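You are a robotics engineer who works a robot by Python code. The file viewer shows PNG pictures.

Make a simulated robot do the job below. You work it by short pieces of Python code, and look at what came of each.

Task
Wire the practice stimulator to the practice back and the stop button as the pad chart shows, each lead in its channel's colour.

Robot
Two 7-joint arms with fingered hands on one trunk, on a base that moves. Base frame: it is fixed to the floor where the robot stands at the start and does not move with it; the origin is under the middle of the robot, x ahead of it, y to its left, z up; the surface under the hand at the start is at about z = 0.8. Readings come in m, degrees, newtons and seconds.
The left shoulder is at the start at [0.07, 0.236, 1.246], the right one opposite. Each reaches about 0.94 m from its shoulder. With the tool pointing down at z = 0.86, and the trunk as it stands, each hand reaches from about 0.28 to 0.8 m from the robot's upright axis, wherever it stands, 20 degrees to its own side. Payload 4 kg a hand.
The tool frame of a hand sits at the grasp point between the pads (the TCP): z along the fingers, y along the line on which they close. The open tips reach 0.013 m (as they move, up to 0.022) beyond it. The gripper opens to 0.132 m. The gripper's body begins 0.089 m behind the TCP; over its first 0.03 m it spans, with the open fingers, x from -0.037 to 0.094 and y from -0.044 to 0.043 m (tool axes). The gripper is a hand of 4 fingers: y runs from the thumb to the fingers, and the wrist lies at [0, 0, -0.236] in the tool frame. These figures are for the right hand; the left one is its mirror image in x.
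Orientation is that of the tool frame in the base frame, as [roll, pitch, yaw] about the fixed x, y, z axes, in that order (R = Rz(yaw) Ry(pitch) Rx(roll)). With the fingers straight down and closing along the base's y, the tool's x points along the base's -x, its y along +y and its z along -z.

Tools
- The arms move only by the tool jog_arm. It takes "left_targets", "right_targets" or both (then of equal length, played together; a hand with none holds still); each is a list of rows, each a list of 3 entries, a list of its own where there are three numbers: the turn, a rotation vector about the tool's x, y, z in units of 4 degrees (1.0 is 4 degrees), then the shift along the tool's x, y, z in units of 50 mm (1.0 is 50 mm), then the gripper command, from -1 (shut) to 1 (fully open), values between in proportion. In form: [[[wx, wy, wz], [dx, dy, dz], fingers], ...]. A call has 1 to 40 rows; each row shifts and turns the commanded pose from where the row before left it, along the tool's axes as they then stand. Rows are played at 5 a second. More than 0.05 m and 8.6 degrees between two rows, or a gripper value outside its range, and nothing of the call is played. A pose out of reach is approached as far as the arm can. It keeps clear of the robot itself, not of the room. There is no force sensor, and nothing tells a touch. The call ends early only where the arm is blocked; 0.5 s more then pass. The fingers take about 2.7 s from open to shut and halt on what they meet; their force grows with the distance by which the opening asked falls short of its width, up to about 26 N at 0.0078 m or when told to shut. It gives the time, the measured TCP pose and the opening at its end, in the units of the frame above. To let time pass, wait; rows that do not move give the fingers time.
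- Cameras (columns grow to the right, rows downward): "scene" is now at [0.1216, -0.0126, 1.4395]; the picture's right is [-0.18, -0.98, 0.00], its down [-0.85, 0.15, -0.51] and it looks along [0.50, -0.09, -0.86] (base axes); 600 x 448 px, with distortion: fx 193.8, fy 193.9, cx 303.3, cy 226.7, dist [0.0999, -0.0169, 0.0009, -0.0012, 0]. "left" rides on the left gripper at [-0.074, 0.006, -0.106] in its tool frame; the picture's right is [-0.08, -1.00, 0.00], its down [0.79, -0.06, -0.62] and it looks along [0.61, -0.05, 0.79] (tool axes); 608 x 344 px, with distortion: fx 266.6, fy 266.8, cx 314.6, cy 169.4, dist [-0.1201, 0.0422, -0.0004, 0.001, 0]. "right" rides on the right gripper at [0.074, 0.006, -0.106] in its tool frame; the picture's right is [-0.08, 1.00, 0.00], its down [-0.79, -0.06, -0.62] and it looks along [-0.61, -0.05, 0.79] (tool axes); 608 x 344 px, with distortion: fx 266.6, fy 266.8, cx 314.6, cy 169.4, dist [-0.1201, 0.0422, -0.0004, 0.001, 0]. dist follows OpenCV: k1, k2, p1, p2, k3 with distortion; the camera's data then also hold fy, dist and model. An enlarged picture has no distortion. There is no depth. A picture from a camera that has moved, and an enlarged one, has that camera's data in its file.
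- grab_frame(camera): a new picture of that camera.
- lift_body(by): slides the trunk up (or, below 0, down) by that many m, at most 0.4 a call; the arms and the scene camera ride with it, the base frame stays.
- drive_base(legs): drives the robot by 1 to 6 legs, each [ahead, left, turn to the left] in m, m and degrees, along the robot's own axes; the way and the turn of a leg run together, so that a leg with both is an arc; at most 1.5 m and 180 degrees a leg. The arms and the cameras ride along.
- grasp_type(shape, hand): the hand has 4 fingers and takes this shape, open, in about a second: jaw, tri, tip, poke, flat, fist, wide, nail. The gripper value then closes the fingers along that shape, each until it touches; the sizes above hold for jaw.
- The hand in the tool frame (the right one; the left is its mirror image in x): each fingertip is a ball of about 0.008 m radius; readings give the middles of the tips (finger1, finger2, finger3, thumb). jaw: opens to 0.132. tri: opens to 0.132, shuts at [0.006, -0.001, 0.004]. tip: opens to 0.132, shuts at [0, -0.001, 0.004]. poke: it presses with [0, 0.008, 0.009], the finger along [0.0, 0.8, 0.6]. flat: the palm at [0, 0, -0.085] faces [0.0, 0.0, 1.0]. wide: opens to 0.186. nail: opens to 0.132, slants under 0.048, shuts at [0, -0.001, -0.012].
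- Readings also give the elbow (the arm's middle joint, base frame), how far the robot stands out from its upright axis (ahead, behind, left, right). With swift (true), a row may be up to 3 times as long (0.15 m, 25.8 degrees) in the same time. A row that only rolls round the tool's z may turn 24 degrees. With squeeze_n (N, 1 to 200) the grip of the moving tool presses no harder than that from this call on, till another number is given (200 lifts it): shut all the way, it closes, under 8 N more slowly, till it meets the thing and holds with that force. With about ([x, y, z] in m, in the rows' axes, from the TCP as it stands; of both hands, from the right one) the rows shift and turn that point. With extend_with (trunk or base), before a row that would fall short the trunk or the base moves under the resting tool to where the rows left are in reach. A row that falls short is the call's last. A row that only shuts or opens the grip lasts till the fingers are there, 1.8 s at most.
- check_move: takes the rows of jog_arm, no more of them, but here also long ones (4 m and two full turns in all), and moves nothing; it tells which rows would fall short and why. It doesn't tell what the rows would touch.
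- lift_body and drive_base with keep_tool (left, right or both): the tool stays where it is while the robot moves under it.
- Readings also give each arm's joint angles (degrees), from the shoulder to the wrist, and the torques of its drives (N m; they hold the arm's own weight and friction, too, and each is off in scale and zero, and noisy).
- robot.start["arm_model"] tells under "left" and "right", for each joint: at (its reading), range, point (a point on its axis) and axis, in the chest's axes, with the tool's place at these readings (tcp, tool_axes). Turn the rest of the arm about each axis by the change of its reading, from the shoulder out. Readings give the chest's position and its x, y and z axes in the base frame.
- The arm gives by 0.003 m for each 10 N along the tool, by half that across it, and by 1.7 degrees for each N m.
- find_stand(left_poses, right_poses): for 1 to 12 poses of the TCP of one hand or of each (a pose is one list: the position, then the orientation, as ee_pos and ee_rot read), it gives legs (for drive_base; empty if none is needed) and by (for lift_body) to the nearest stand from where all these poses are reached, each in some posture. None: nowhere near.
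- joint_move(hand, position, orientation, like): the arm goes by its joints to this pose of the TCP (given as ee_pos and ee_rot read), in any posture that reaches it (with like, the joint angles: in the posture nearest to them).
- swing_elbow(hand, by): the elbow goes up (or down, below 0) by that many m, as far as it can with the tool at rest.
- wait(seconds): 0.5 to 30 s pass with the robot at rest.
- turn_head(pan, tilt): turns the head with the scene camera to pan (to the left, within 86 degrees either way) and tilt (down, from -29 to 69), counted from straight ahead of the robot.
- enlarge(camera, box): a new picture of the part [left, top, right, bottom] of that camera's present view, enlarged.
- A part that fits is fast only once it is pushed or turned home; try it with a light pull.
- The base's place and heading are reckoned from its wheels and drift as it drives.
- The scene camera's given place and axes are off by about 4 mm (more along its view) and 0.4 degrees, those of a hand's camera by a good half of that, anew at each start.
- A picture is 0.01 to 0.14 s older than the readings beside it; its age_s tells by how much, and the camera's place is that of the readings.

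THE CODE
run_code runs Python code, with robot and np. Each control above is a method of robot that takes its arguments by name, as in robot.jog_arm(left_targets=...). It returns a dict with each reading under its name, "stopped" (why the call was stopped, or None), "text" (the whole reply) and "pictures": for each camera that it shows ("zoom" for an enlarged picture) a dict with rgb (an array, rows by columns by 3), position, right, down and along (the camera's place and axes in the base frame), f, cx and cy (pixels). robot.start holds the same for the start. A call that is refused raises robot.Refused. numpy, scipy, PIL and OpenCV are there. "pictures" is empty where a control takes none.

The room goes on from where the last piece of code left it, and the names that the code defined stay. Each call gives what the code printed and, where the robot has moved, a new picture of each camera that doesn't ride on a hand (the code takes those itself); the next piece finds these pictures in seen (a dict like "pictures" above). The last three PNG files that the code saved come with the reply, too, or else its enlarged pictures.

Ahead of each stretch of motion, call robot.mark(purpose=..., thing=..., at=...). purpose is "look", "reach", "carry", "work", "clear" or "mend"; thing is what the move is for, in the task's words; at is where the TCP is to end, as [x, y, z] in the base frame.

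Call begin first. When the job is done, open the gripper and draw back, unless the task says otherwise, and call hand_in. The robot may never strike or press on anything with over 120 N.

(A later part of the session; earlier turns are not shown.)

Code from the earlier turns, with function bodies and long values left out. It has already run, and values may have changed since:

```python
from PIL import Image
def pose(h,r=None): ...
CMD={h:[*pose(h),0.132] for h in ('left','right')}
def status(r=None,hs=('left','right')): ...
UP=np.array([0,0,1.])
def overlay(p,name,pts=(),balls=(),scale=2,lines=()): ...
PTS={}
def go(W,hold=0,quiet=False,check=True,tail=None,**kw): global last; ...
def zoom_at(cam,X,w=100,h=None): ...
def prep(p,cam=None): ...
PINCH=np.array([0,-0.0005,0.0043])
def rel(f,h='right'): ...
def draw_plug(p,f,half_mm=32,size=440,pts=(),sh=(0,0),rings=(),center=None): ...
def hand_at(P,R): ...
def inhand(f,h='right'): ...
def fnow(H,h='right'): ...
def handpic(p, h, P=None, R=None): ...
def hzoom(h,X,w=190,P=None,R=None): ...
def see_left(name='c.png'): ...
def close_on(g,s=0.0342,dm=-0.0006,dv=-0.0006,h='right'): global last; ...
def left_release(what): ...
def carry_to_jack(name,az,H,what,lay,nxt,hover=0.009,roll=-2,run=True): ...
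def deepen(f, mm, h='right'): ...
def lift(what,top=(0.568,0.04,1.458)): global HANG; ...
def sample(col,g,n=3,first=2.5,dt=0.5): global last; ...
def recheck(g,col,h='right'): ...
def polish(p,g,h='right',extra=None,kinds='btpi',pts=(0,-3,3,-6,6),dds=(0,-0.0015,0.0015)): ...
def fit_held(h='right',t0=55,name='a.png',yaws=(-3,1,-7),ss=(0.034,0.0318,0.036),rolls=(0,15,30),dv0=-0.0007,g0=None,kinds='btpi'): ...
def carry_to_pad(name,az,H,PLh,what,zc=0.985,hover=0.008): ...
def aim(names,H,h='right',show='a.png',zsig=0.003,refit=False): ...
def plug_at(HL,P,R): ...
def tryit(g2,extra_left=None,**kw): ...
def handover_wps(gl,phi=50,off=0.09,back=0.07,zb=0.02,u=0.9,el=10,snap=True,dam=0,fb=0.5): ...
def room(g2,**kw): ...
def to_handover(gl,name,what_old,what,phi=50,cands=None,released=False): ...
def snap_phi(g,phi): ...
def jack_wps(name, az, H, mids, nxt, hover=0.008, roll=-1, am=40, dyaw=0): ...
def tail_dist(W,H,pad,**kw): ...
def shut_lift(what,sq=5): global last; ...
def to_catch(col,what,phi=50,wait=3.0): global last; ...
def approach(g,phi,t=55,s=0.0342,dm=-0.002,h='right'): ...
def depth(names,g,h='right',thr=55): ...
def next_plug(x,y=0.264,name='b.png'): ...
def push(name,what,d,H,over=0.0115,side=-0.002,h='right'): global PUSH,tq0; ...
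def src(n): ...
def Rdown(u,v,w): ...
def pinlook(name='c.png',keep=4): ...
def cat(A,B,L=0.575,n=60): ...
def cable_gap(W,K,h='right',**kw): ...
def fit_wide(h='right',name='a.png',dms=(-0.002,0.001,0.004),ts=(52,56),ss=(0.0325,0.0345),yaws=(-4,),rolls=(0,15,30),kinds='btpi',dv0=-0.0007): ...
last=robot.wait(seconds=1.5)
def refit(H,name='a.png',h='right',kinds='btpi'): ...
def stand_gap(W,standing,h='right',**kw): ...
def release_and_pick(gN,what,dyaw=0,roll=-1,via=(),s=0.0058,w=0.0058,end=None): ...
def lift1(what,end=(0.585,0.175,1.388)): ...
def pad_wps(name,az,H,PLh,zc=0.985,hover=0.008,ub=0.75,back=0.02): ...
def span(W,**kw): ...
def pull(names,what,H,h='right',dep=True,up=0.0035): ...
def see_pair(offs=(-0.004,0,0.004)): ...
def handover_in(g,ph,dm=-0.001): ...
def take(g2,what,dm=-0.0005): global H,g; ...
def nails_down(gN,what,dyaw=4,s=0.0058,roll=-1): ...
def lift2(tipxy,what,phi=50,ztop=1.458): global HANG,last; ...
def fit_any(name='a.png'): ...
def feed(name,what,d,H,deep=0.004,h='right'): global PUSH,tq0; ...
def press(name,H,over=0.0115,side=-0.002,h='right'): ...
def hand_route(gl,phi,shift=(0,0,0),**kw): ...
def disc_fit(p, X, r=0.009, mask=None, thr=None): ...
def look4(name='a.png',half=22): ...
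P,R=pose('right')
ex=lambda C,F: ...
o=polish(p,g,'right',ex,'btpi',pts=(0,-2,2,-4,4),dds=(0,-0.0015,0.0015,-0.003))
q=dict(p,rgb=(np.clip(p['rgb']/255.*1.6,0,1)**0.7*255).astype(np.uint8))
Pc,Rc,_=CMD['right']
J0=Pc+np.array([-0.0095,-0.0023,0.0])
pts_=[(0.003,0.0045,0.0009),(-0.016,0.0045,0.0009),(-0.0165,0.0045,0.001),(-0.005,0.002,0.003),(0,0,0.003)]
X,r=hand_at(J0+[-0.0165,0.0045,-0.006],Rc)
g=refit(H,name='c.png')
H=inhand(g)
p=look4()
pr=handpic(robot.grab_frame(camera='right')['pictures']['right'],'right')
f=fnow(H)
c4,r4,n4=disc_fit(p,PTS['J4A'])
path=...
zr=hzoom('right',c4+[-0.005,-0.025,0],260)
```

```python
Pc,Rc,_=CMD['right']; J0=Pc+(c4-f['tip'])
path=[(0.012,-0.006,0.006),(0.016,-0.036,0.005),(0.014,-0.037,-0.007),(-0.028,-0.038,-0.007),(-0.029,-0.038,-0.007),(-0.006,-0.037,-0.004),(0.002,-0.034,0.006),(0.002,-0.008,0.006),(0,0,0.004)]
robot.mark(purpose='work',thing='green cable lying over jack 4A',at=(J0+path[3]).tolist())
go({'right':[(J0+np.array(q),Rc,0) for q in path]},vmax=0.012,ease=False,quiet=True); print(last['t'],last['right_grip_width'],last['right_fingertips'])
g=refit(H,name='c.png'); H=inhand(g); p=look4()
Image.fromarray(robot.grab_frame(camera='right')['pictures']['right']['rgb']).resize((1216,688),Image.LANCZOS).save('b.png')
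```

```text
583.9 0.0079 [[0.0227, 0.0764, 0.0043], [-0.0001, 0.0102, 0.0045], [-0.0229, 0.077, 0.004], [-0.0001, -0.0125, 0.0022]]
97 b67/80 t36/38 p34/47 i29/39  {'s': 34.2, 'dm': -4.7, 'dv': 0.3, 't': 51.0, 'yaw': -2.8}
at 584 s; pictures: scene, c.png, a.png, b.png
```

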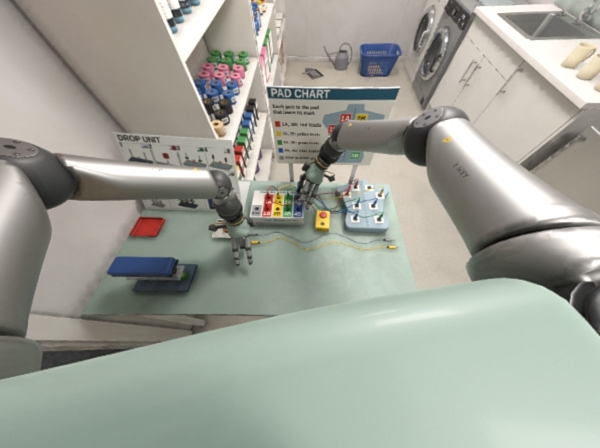

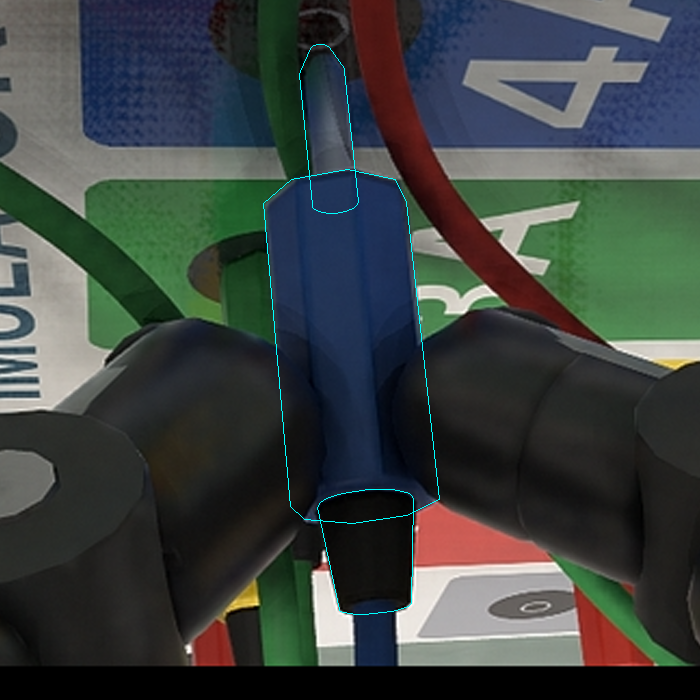

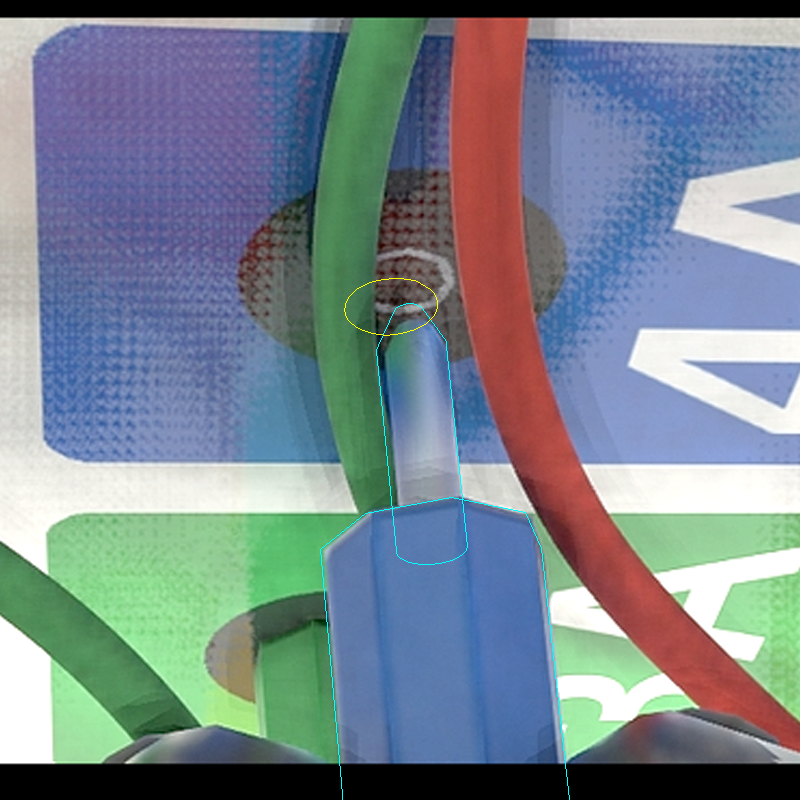

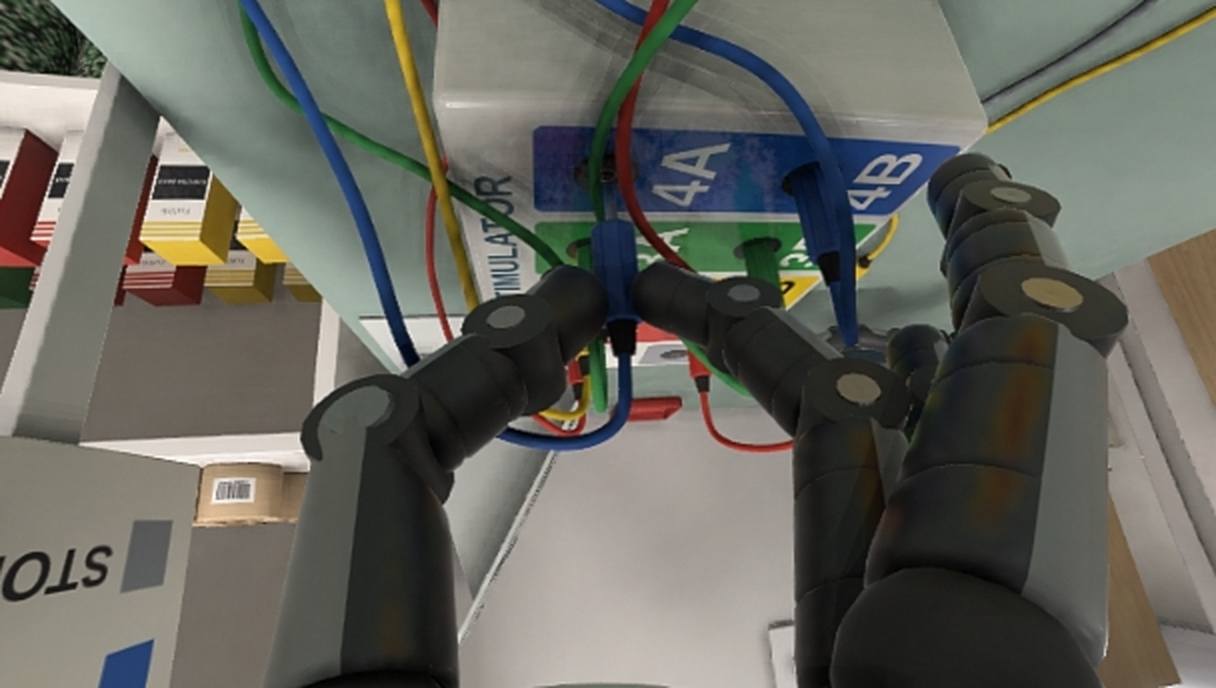

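```python
ps=prep(zoom_at('scene',PTS['J4A']+[0,0.0,0.01],100)); 
draw_plug(ps,fnow(H),half_mm=75,size=1000,center=PTS['J4A']+[0,0,0.012],rings=[PTS['J4A']]).save('a.png')
zl=hzoom('left',PTS['J4A']+UP*0.02,200); overlay(zl,'b.png',pts=[PTS['J4A']])
zr=hzoom('right',PTS['J4A']+[0,-0.02,0.01],300); overlay(zr,'c.png')
```

```text
at 584 s; pictures: a.png, b.png, c.png
```

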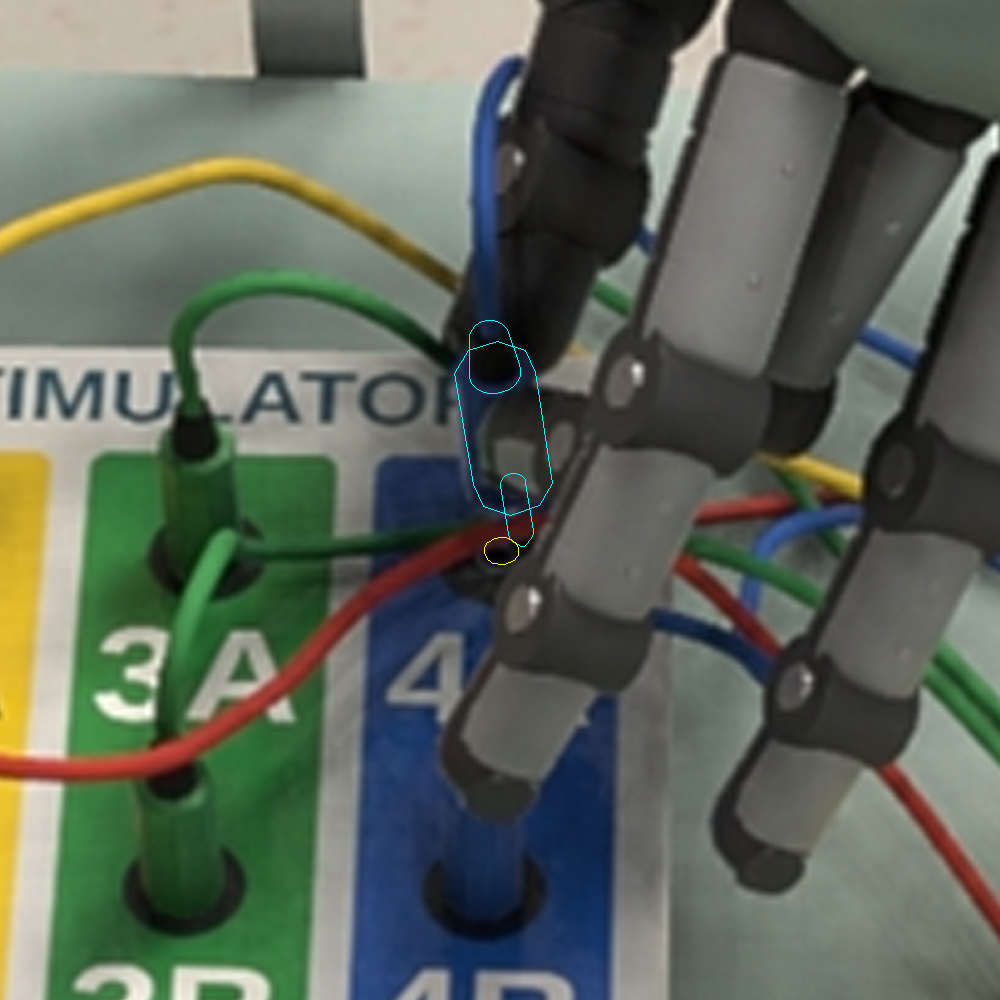

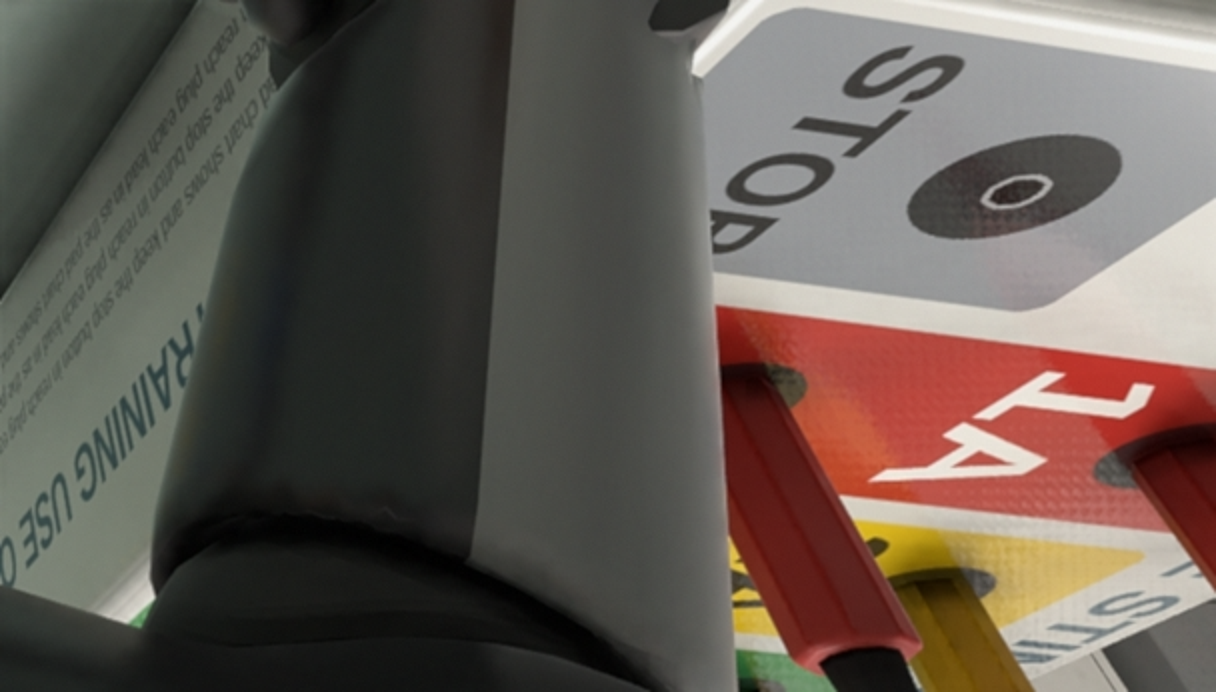

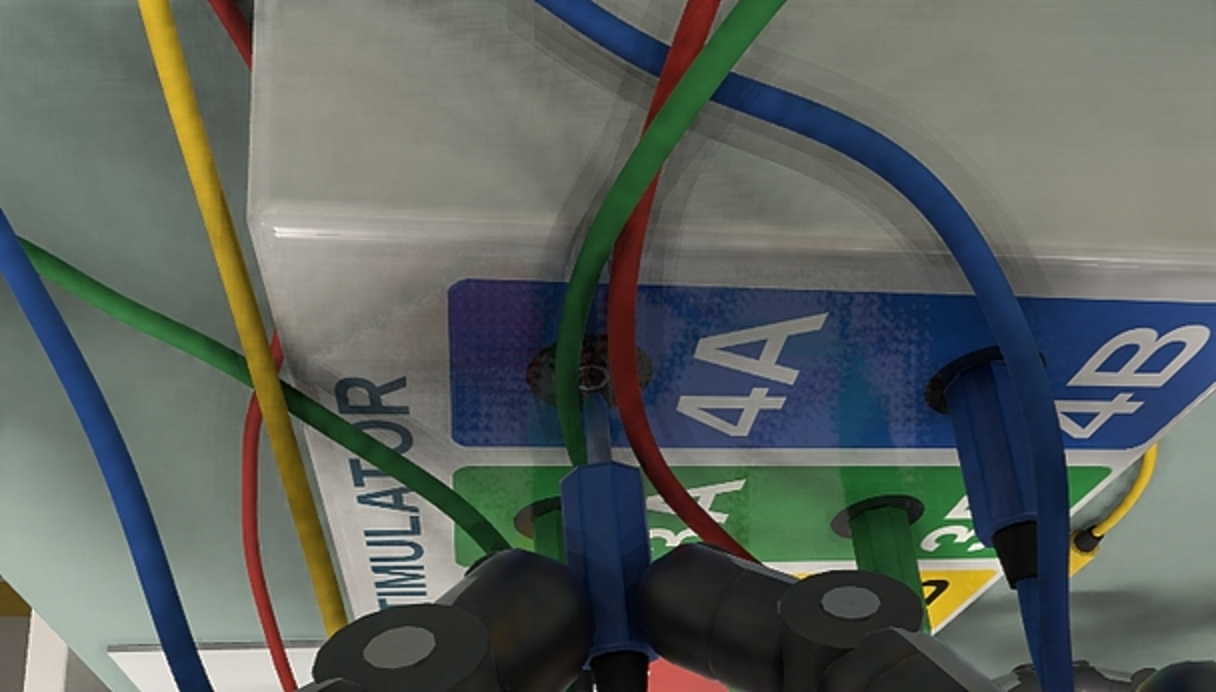

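```python
status()
p=look4('a.png',half=25)
p2=hzoom('right',PTS['J4A']+UP*0.006,300); Image.fromarray(p2['rgb']).resize((1216,688),Image.BICUBIC).save('b.png')
p3=prep(zoom_at('scene',PTS['J4A'],110),'scene'); overlay(p3,'c.png',pts=[PTS[k] for k in PTS if k.startswith('J')],scale=2)
print({k:np.round(v,4).tolist() for k,v in PTS.items()})
print(H)
```

```text
t 583.9 stopped None chest [0.1068, 0.0011, 1.3525]
left [0.5743 0.2615 0.834 ] err mm [-2.2  4.9 -1. ] deg [ 0.3 -0.1  0.2] w 0.0061 q [87.6, 22.2, -125.9, 87.5, -53.6, -0.3, -28.2]
    tips [[-23.2, 101.7, -12.7], [-0.3, 11.3, -11.2], [23.7, 102.8, -13.3], [-0.1, -13.0, -13.3]] tq [20.4, -0.52, 6.75, 0.28, -0.13, 0.06, -0.14]
right [0.7806 0.0548 0.9018] err mm [ 4.  -4.6 -8. ] deg [-0.7  0.5 -0.7] w 0.0079 q [85.1, 16.7, -128.3, 48.4, -27.8, 46.7, -34.9]
    tips [[22.7, 76.4, 4.3], [-0.1, 10.2, 4.5], [-22.9, 77.0, 4.0], [-0.1, -12.5, 2.2]] tq [24.26, -0.76, 3.86, -2.67, 1.02, 0.59, 0.18]
{'P1A': [0.8673, -0.2035, 0.8509], 'P1B': [0.822, -0.1618, 0.851], 'P2A': [0.823, -0.3099, 0.851], 'P2B': [0.8678, -0.2675, 0.851], 'P3A': [0.7603, -0.2002, 0.851], 'P4A': [0.6903, -0.1866, 0.851], 'PSTOP': [0.6639, -0.0483, 0.8366], 'le0': [0.3402, 0.2179, 0.8058], 'le1': [0.3742, 0.2181, 0.8058], 'le2': [0.4083, 0.2187, 0.8058], 'le3': [0.4423, 0.219, 0.8058], 'le4': [0.4756, 0.2196, 0.8058], 'le5': [0.5097, 0.2201, 0.8058], 'le6': [0.5437, 0.22, 0.8058], 'le7': [0.5777, 0.2197, 0.8058], 'le8': [0.6139, 0.2284, 0.8058], 'lt0': [0.3402, 0.2661, 0.8058], 'lt1': [0.3739, 0.2662, 0.8058], 'lt2': [0.408, 0.2664, 0.8058], 'lt3': [0.4419, 0.2666, 0.8058], 'lt4': [0.4758, 0.2668, 0.8058], 'lt5': [0.5099, 0.2671, 0.8058], 'lt6': [0.5437, 0.2672, 0.8058], 'lt7': [0.5777, 0.2673, 0.8058], 'lt8': [0.6142, 0.2761, 0.8058], 're0': [0.3448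, -0.3125, 0.8058], 're1': [0.3788, -0.3128, 0.8058], 're2': [0.4124, -0.3123, 0.8058], 're3': [0.4463, -0.3121, 0.8058], 're4': [0.4805, -0.3117, 0.8058], 're5': [0.5146, -0.3119, 0.8058], 're6': [0.5485, -0.3115, 0.8058], 're7': [0.5821, -0.3114, 0.8058], 're8': [0.6152, -0.3025, 0.8058], 'rt0': [0.3441, -0.3606, 0.8058], 'rt1': [0.3784, -0.3605, 0.8058], 'rt2': [0.4125, -0.3602, 0.8058], 'rt3': [0.4465, -0.36, 0.8058], 'rt4': [0.4808, -0.3597, 0.8058], 'rt5': [0.5145, -0.3596, 0.8058], 'rt6': [0.5486, -0.3594, 0.8058], 'rt7': [0.5825, -0.359, 0.8058], 'rt8': [0.6152, -0.3503, 0.8058], 'P4B': [0.7608, -0.2723, 0.851], 'P3B': [0.691, -0.2867, 0.851], 'JSTOP': [0.7133, 0.2375, 0.8611], 'J1A': [0.7765, 0.1942, 0.8611], 'J2A': [0.7778, 0.1502, 0.8611], 'J3A': [0.7792, 0.1062, 0.8611], 'J4A': [0.7805, 0.0622, 0.8611], 'J1B': [0.7146, 0.1924, 0.8611], 'J2B': [0.7158, 0.1486, 0.8611], 'J3B': [0.7172, 0.1045, 0.8611], 'J4B': [0.7185, 0.0604, 0.8611]}
{'tip': array([ 0.0178, -0.0025,  0.0338]), 'a': array([ 0.6275, -0.0495,  0.777 ]), 'F': array([[-0.7673, -0.1324,  0.6275],
       [ 0.1304, -0.9902, -0.0495],
       [ 0.6279,  0.0439,  0.777 ]]), 'C': array([ 0.001 , -0.0012,  0.0131])}
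at 584 s; pictures: a.png, b.png, c.png
```

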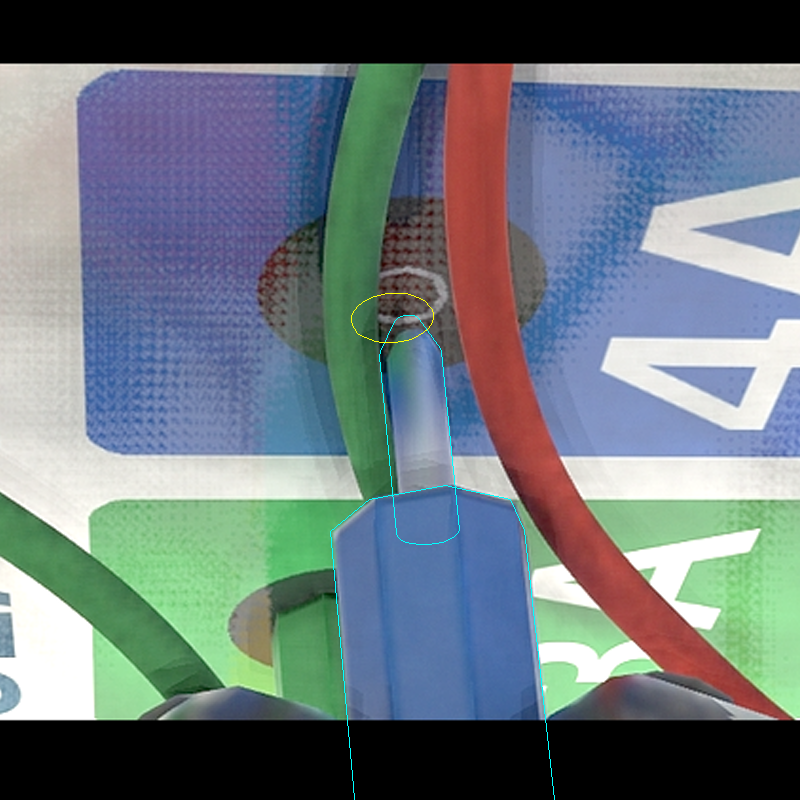

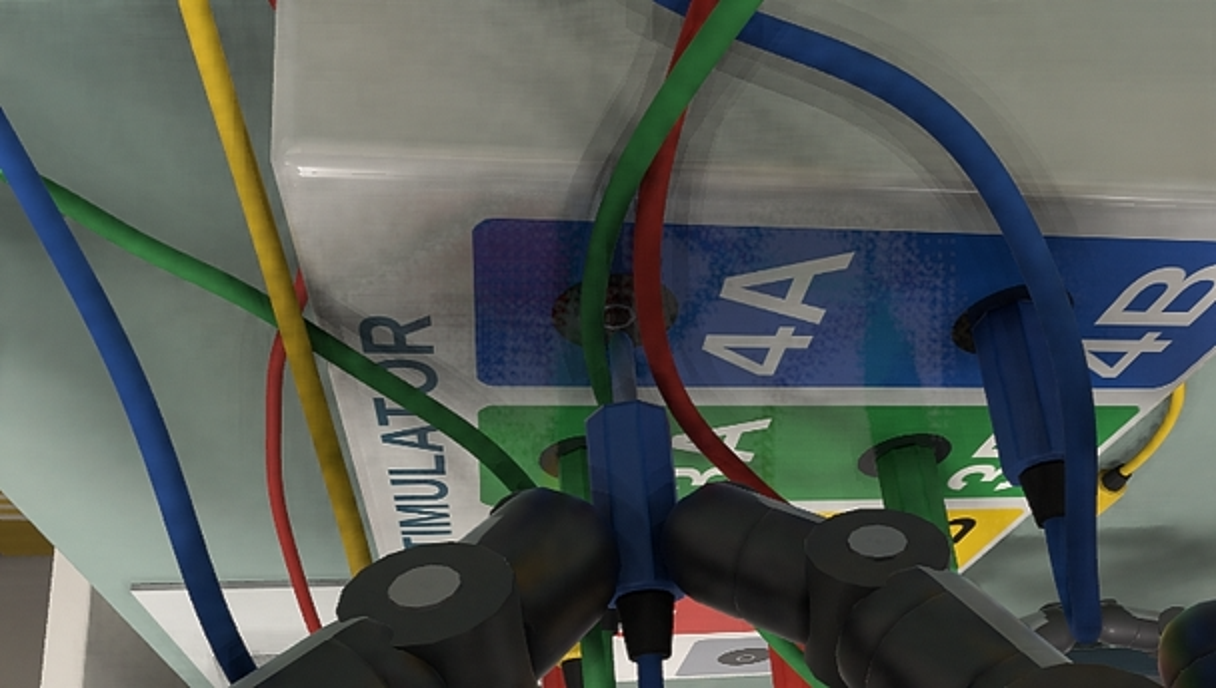

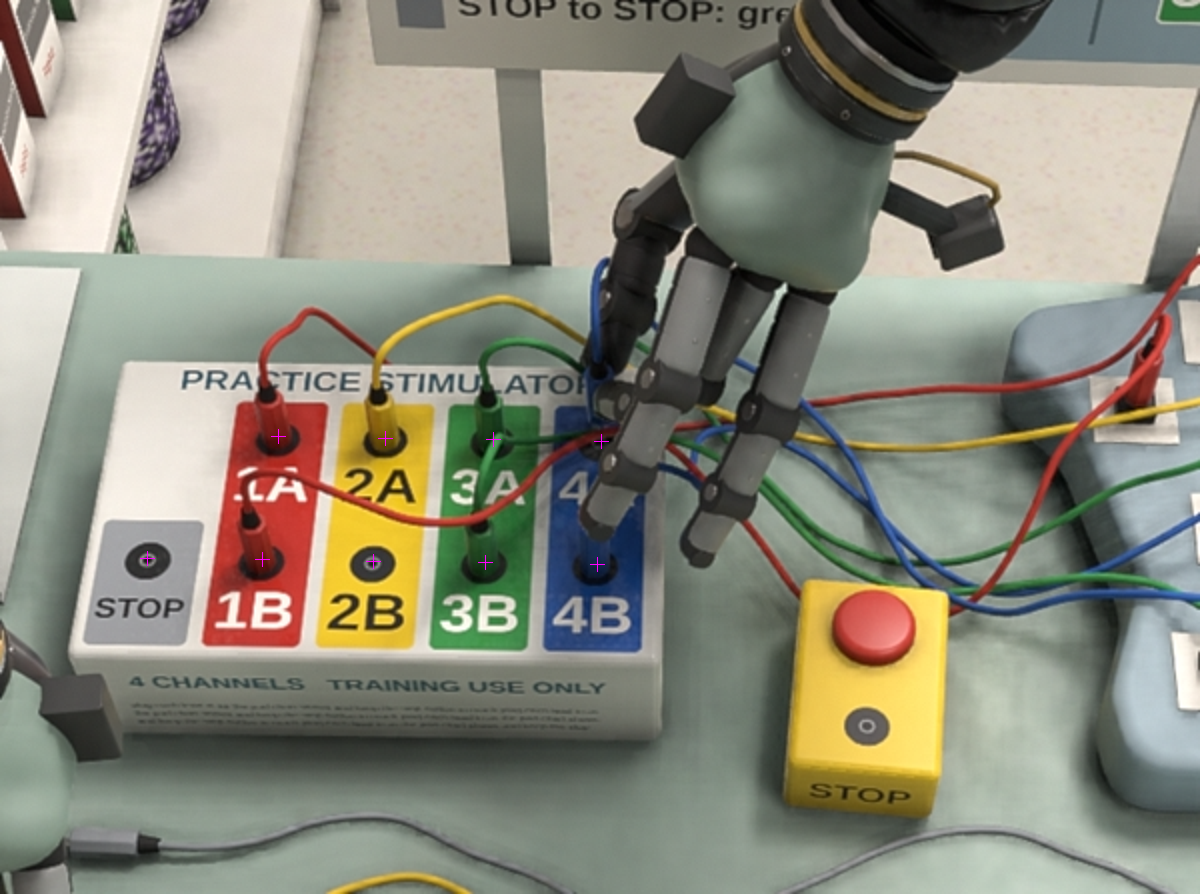

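```python
p3=prep(zoom_at('scene',PTS['J4A']+UP*0.005,36),'scene'); q=dict(p3,rgb=(np.clip(p3['rgb']/255.*1.3,0,1)**0.7*255).astype(np.uint8))
f=fnow(H); overlay(q,'c.png',pts=[PTS['J4A'],f['tip']],scale=2)
print(f['tip'],f['a']); rel(f)
p=hzoom('right',PTS['J4A']+UP*0.006,102)
Image.fromarray((np.clip(p['rgb']/255.*1.8,0,1)**0.7*255).astype(np.uint8)).resize((1216,688),Image.BICUBIC).save('b.png')
print(p['position'], CMD['right'][0])
try:
    pl=robot.grab_frame(camera='left')['pictures']['left']; Image.fromarray(pl['rgb']).resize((1216,688),Image.BICUBIC).save('a.png')
except Exception as e: print(e)
```

```text
[0.7802 0.0589 0.8637] [ 0.0222 -0.0856 -0.9961]
{'s': 34.2, 'dm': -4.7, 'dv': 0.3, 't': 51.0, 'yaw': -2.8}
[ 0.8044 -0.06    0.9489] [0.7766 0.0594 0.9098]
at 584 s; pictures: c.png, b.png, a.png
```

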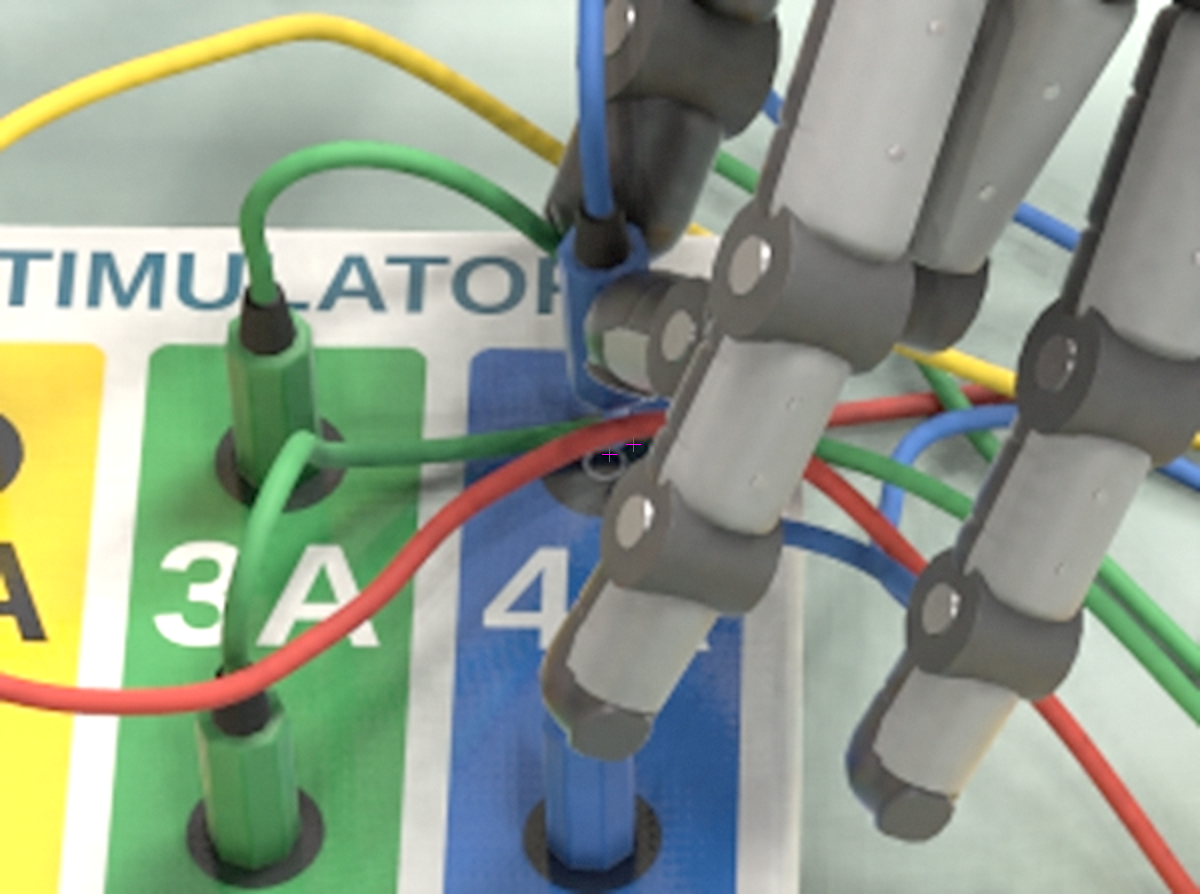

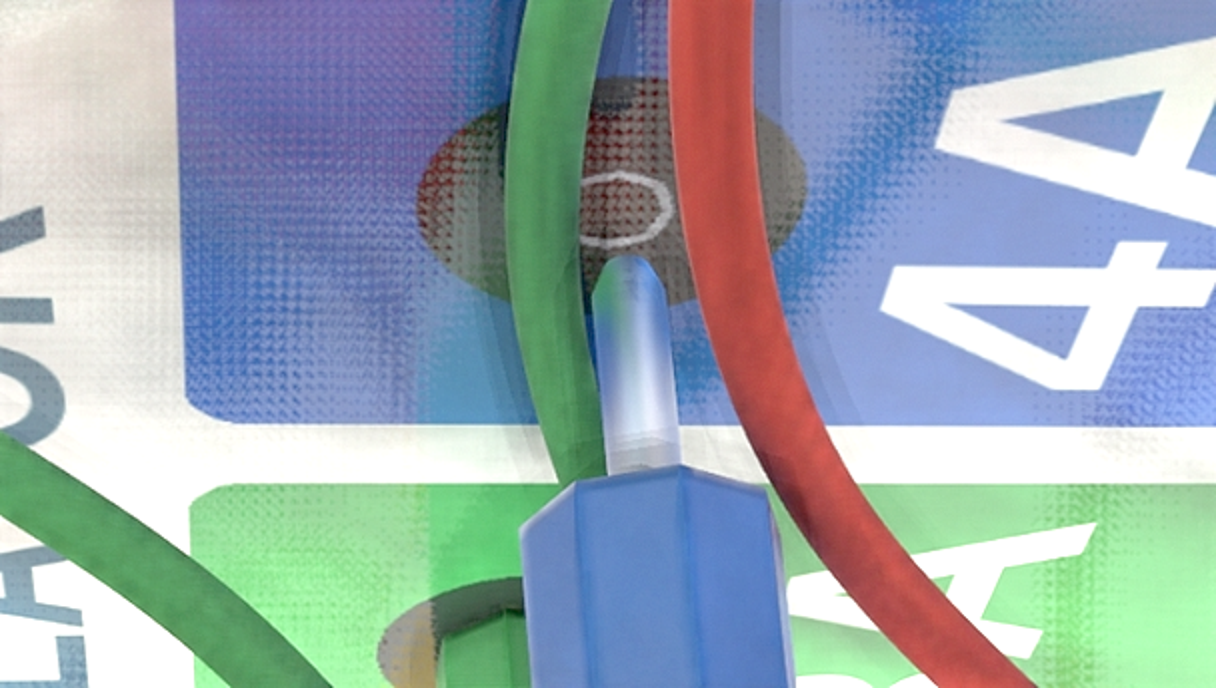

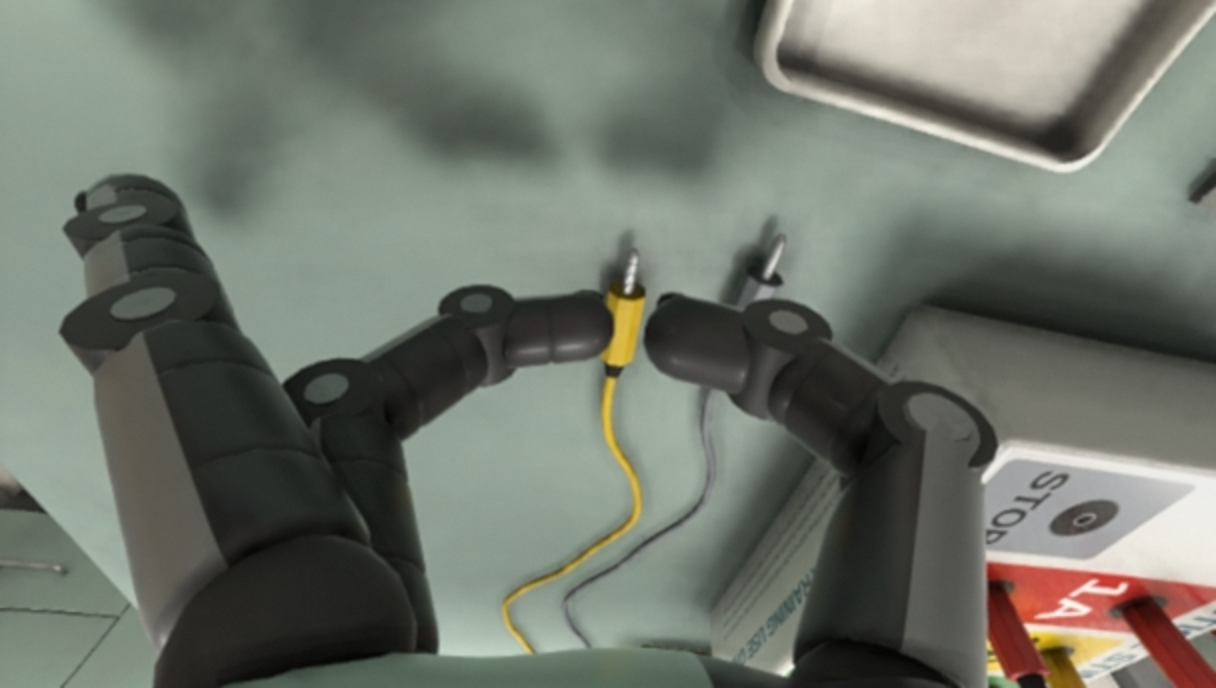

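```python
Pc,Rc,_=CMD['right']
robot.mark(purpose='mend',thing='green cable lying over jack 4A',at=(Pc+np.array([0.022,-0.002,-0.003])).tolist())
go({'right':[(Pc+np.array([0,-0.002,-0.003]),Rc,0)]},nmin=2,quiet=True)
status(hs=('right',))
def lk(name='b.png',w=102,X=None):
    p=hzoom('right',PTS['J4A']+UP*0.006 if X is None else X,w)
    Image.fromarray((np.clip(p['rgb']/255.*1.8,0,1)**0.7*255).astype(np.uint8)).resize((1216,688),Image.BICUBIC).save(name); return p
p=lk(); print(fnow(H)['tip'])
```

```text
t 584.6 stopped None chest [0.1068, 0.0009, 1.3525]
right [0.78   0.0525 0.9005] err mm [ 3.4 -4.9 -6.3] deg [-0.7  0.5 -0.7] w 0.0079 q [84.8, 16.8, -128.4, 48.3, -27.6, 46.7, -35.1]
    tips [[22.7, 76.4, 4.3], [-0.1, 10.2, 4.5], [-22.9, 77.0, 4.0], [-0.1, -12.5, 2.2]] tq [24.59, -0.78, 3.72, -3.14, 1.05, 0.63, 0.13]
[0.7796 0.0566 0.8624]
at 585 s; pictures: scene, b.png
```

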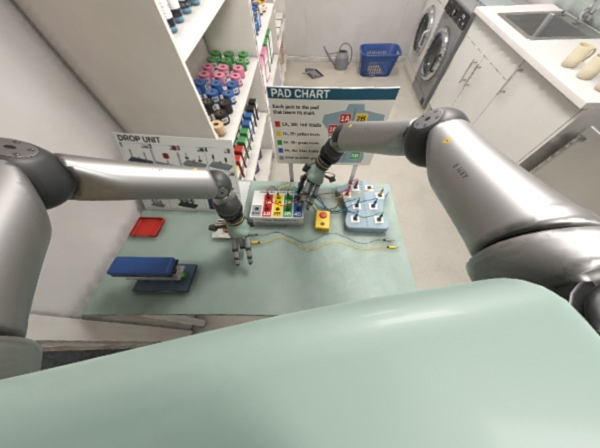

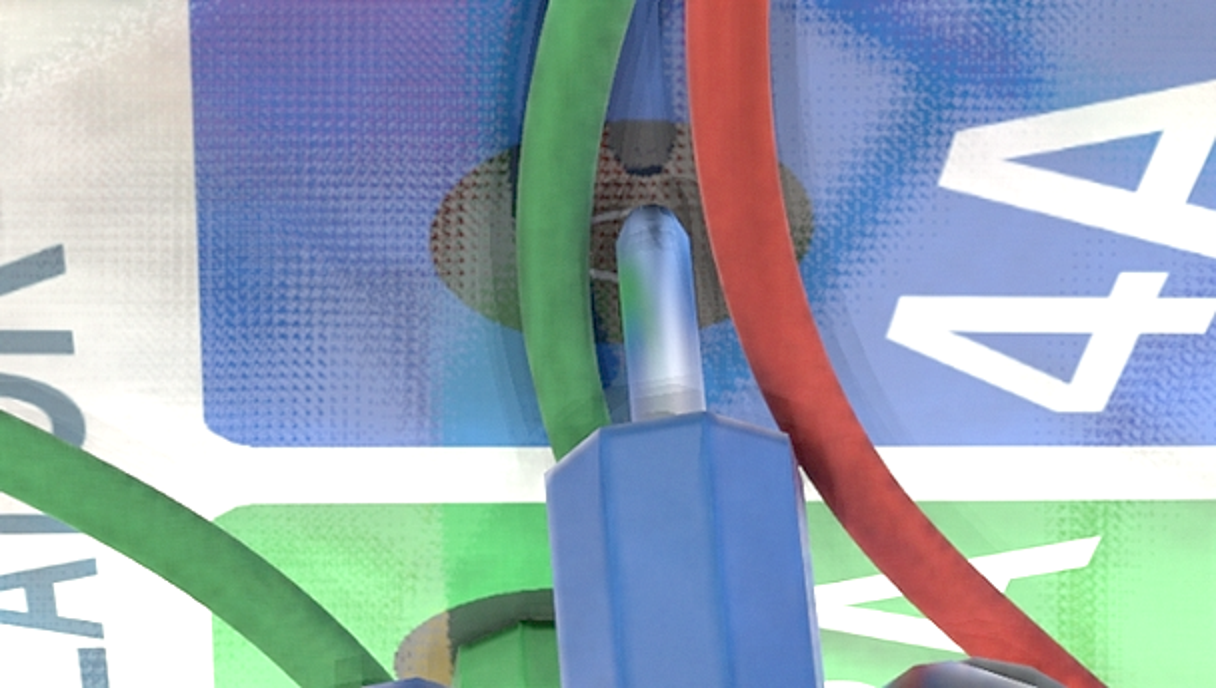

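```python
Pc,Rc,_=CMD['right']; PJ=Pc.copy()
go({'right':[(Pc+np.array([0.003,0,-0.0005]),Rc,0),(Pc+np.array([0.010,0,-0.0005]),Rc,0)]},vmax=0.004,ease=False,quiet=True)
status(hs=('right',))
p=lk(w=130); print(fnow(H)['tip'])
```

```text
t 585.8 stopped None chest [0.1068, 0.0009, 1.3525]
right [0.791  0.0531 0.9004] err mm [ 4.4 -4.3 -5.9] deg [-0.7  0.4 -0.8] w 0.0079 q [83.9, 14.7, -129.4, 43.4, -27.2, 49.7, -35.2]
    tips [[22.7, 76.4, 4.3], [-0.1, 10.2, 4.5], [-22.9, 77.0, 4.0], [-0.1, -12.5, 2.2]] tq [24.62, -1.17, 3.19, -3.06, 0.91, 0.66, 0.21]
[0.7907 0.0572 0.8623]
at 586 s; pictures: scene, b.png
```

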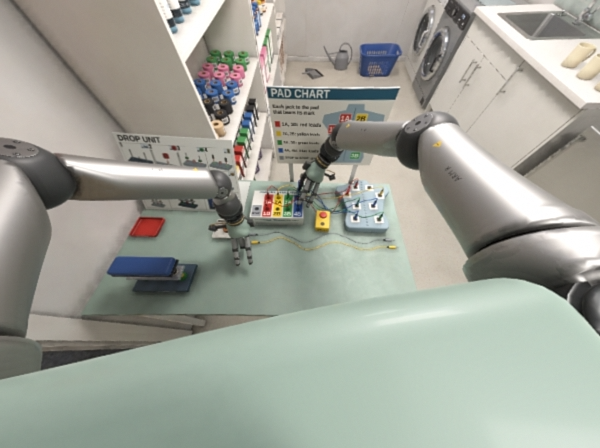

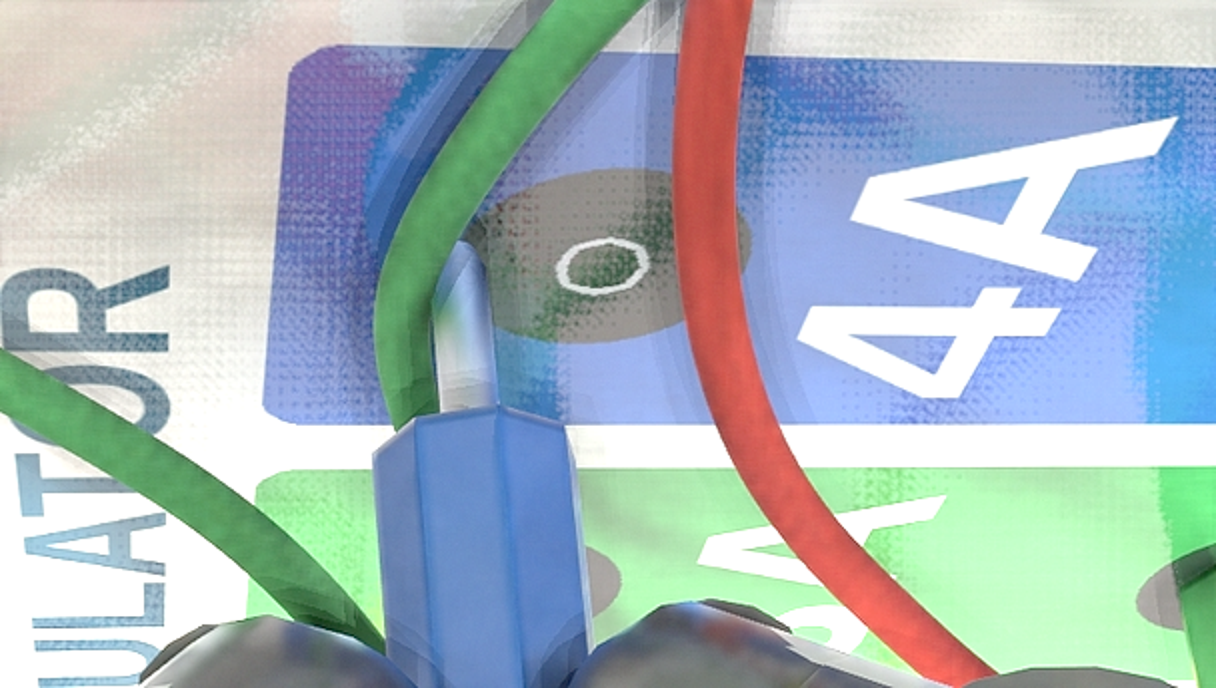

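```python
Pc,Rc,_=CMD['right']
go({'right':[(Pc+np.array([0.012,0,0.0]),Rc,0)]},vmax=0.004,ease=False,quiet=True)
status(hs=('right',))
p=lk(w=160); print(fnow(H)['tip'])
```

```text
t 587.2 stopped None chest [0.1068, 0.001, 1.3525]
right [0.8039 0.0538 0.8999] err mm [ 5.3 -3.6 -6.4] deg [-0.7  0.4 -0.8] w 0.0079 q [82.3, 11.7, -131.2, 36.0, -26.2, 54.3, -34.9]
    tips [[22.7, 76.4, 4.3], [-0.1, 10.2, 4.5], [-23.5, 78.6, 3.6], [-0.1, -12.5, 2.2]] tq [25.36, -0.24, 2.79, -3.44, 0.92, 0.31, 0.2]
[0.8036 0.0579 0.8618]
at 587 s; pictures: scene, b.png
```

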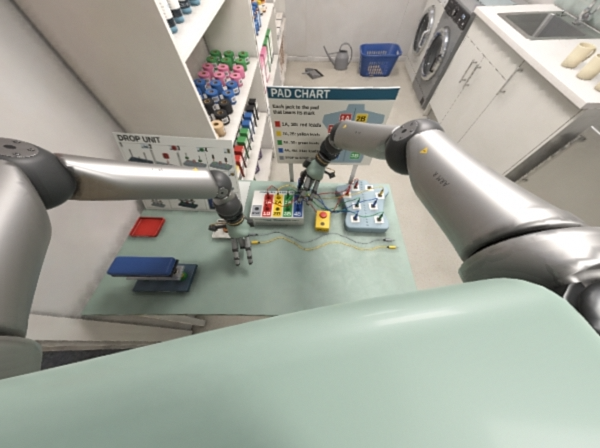

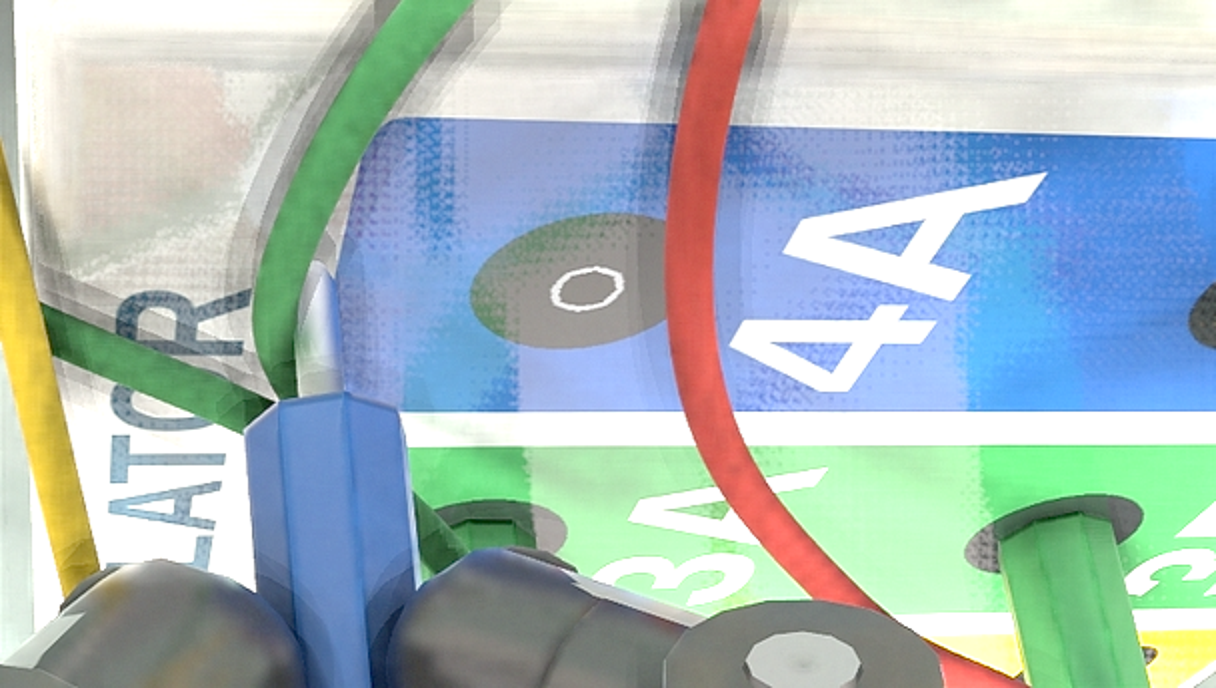

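```python
Pc,Rc,_=CMD['right']
robot.mark(purpose='carry',thing='blue lead 4A to jack 4A',at=(PJ+np.array([0.0,0.003,0.001])).tolist())
go({'right':[(Pc+np.array([-0.008,0.001,0.0015]),Rc,0),(PJ+np.array([0.0005,0.003,0.0015]),Rc,0)]},vmax=0.006,ease=False,quiet=True)
status(hs=('right',))
p=lk(w=130); print(fnow(H)['tip'])
```

```text
t 588.3 stopped None chest [0.1068, 0.0009, 1.3525]
right [0.7828 0.0572 0.9028] err mm [ 5.7 -3.2 -5.5] deg [-0.7  0.3 -0.9] w 0.0079 q [84.9, 16.2, -128.1, 47.5, -28.0, 47.0, -35.0]
    tips [[22.7, 76.4, 4.3], [-0.1, 10.2, 4.5], [-23.5, 78.6, 3.6], [-0.1, -12.5, 2.2]] tq [24.31, -1.31, 3.75, -3.38, 0.89, 0.8, 0.19]
[0.7825 0.0614 0.8647]
at 588 s; pictures: scene, b.png
```

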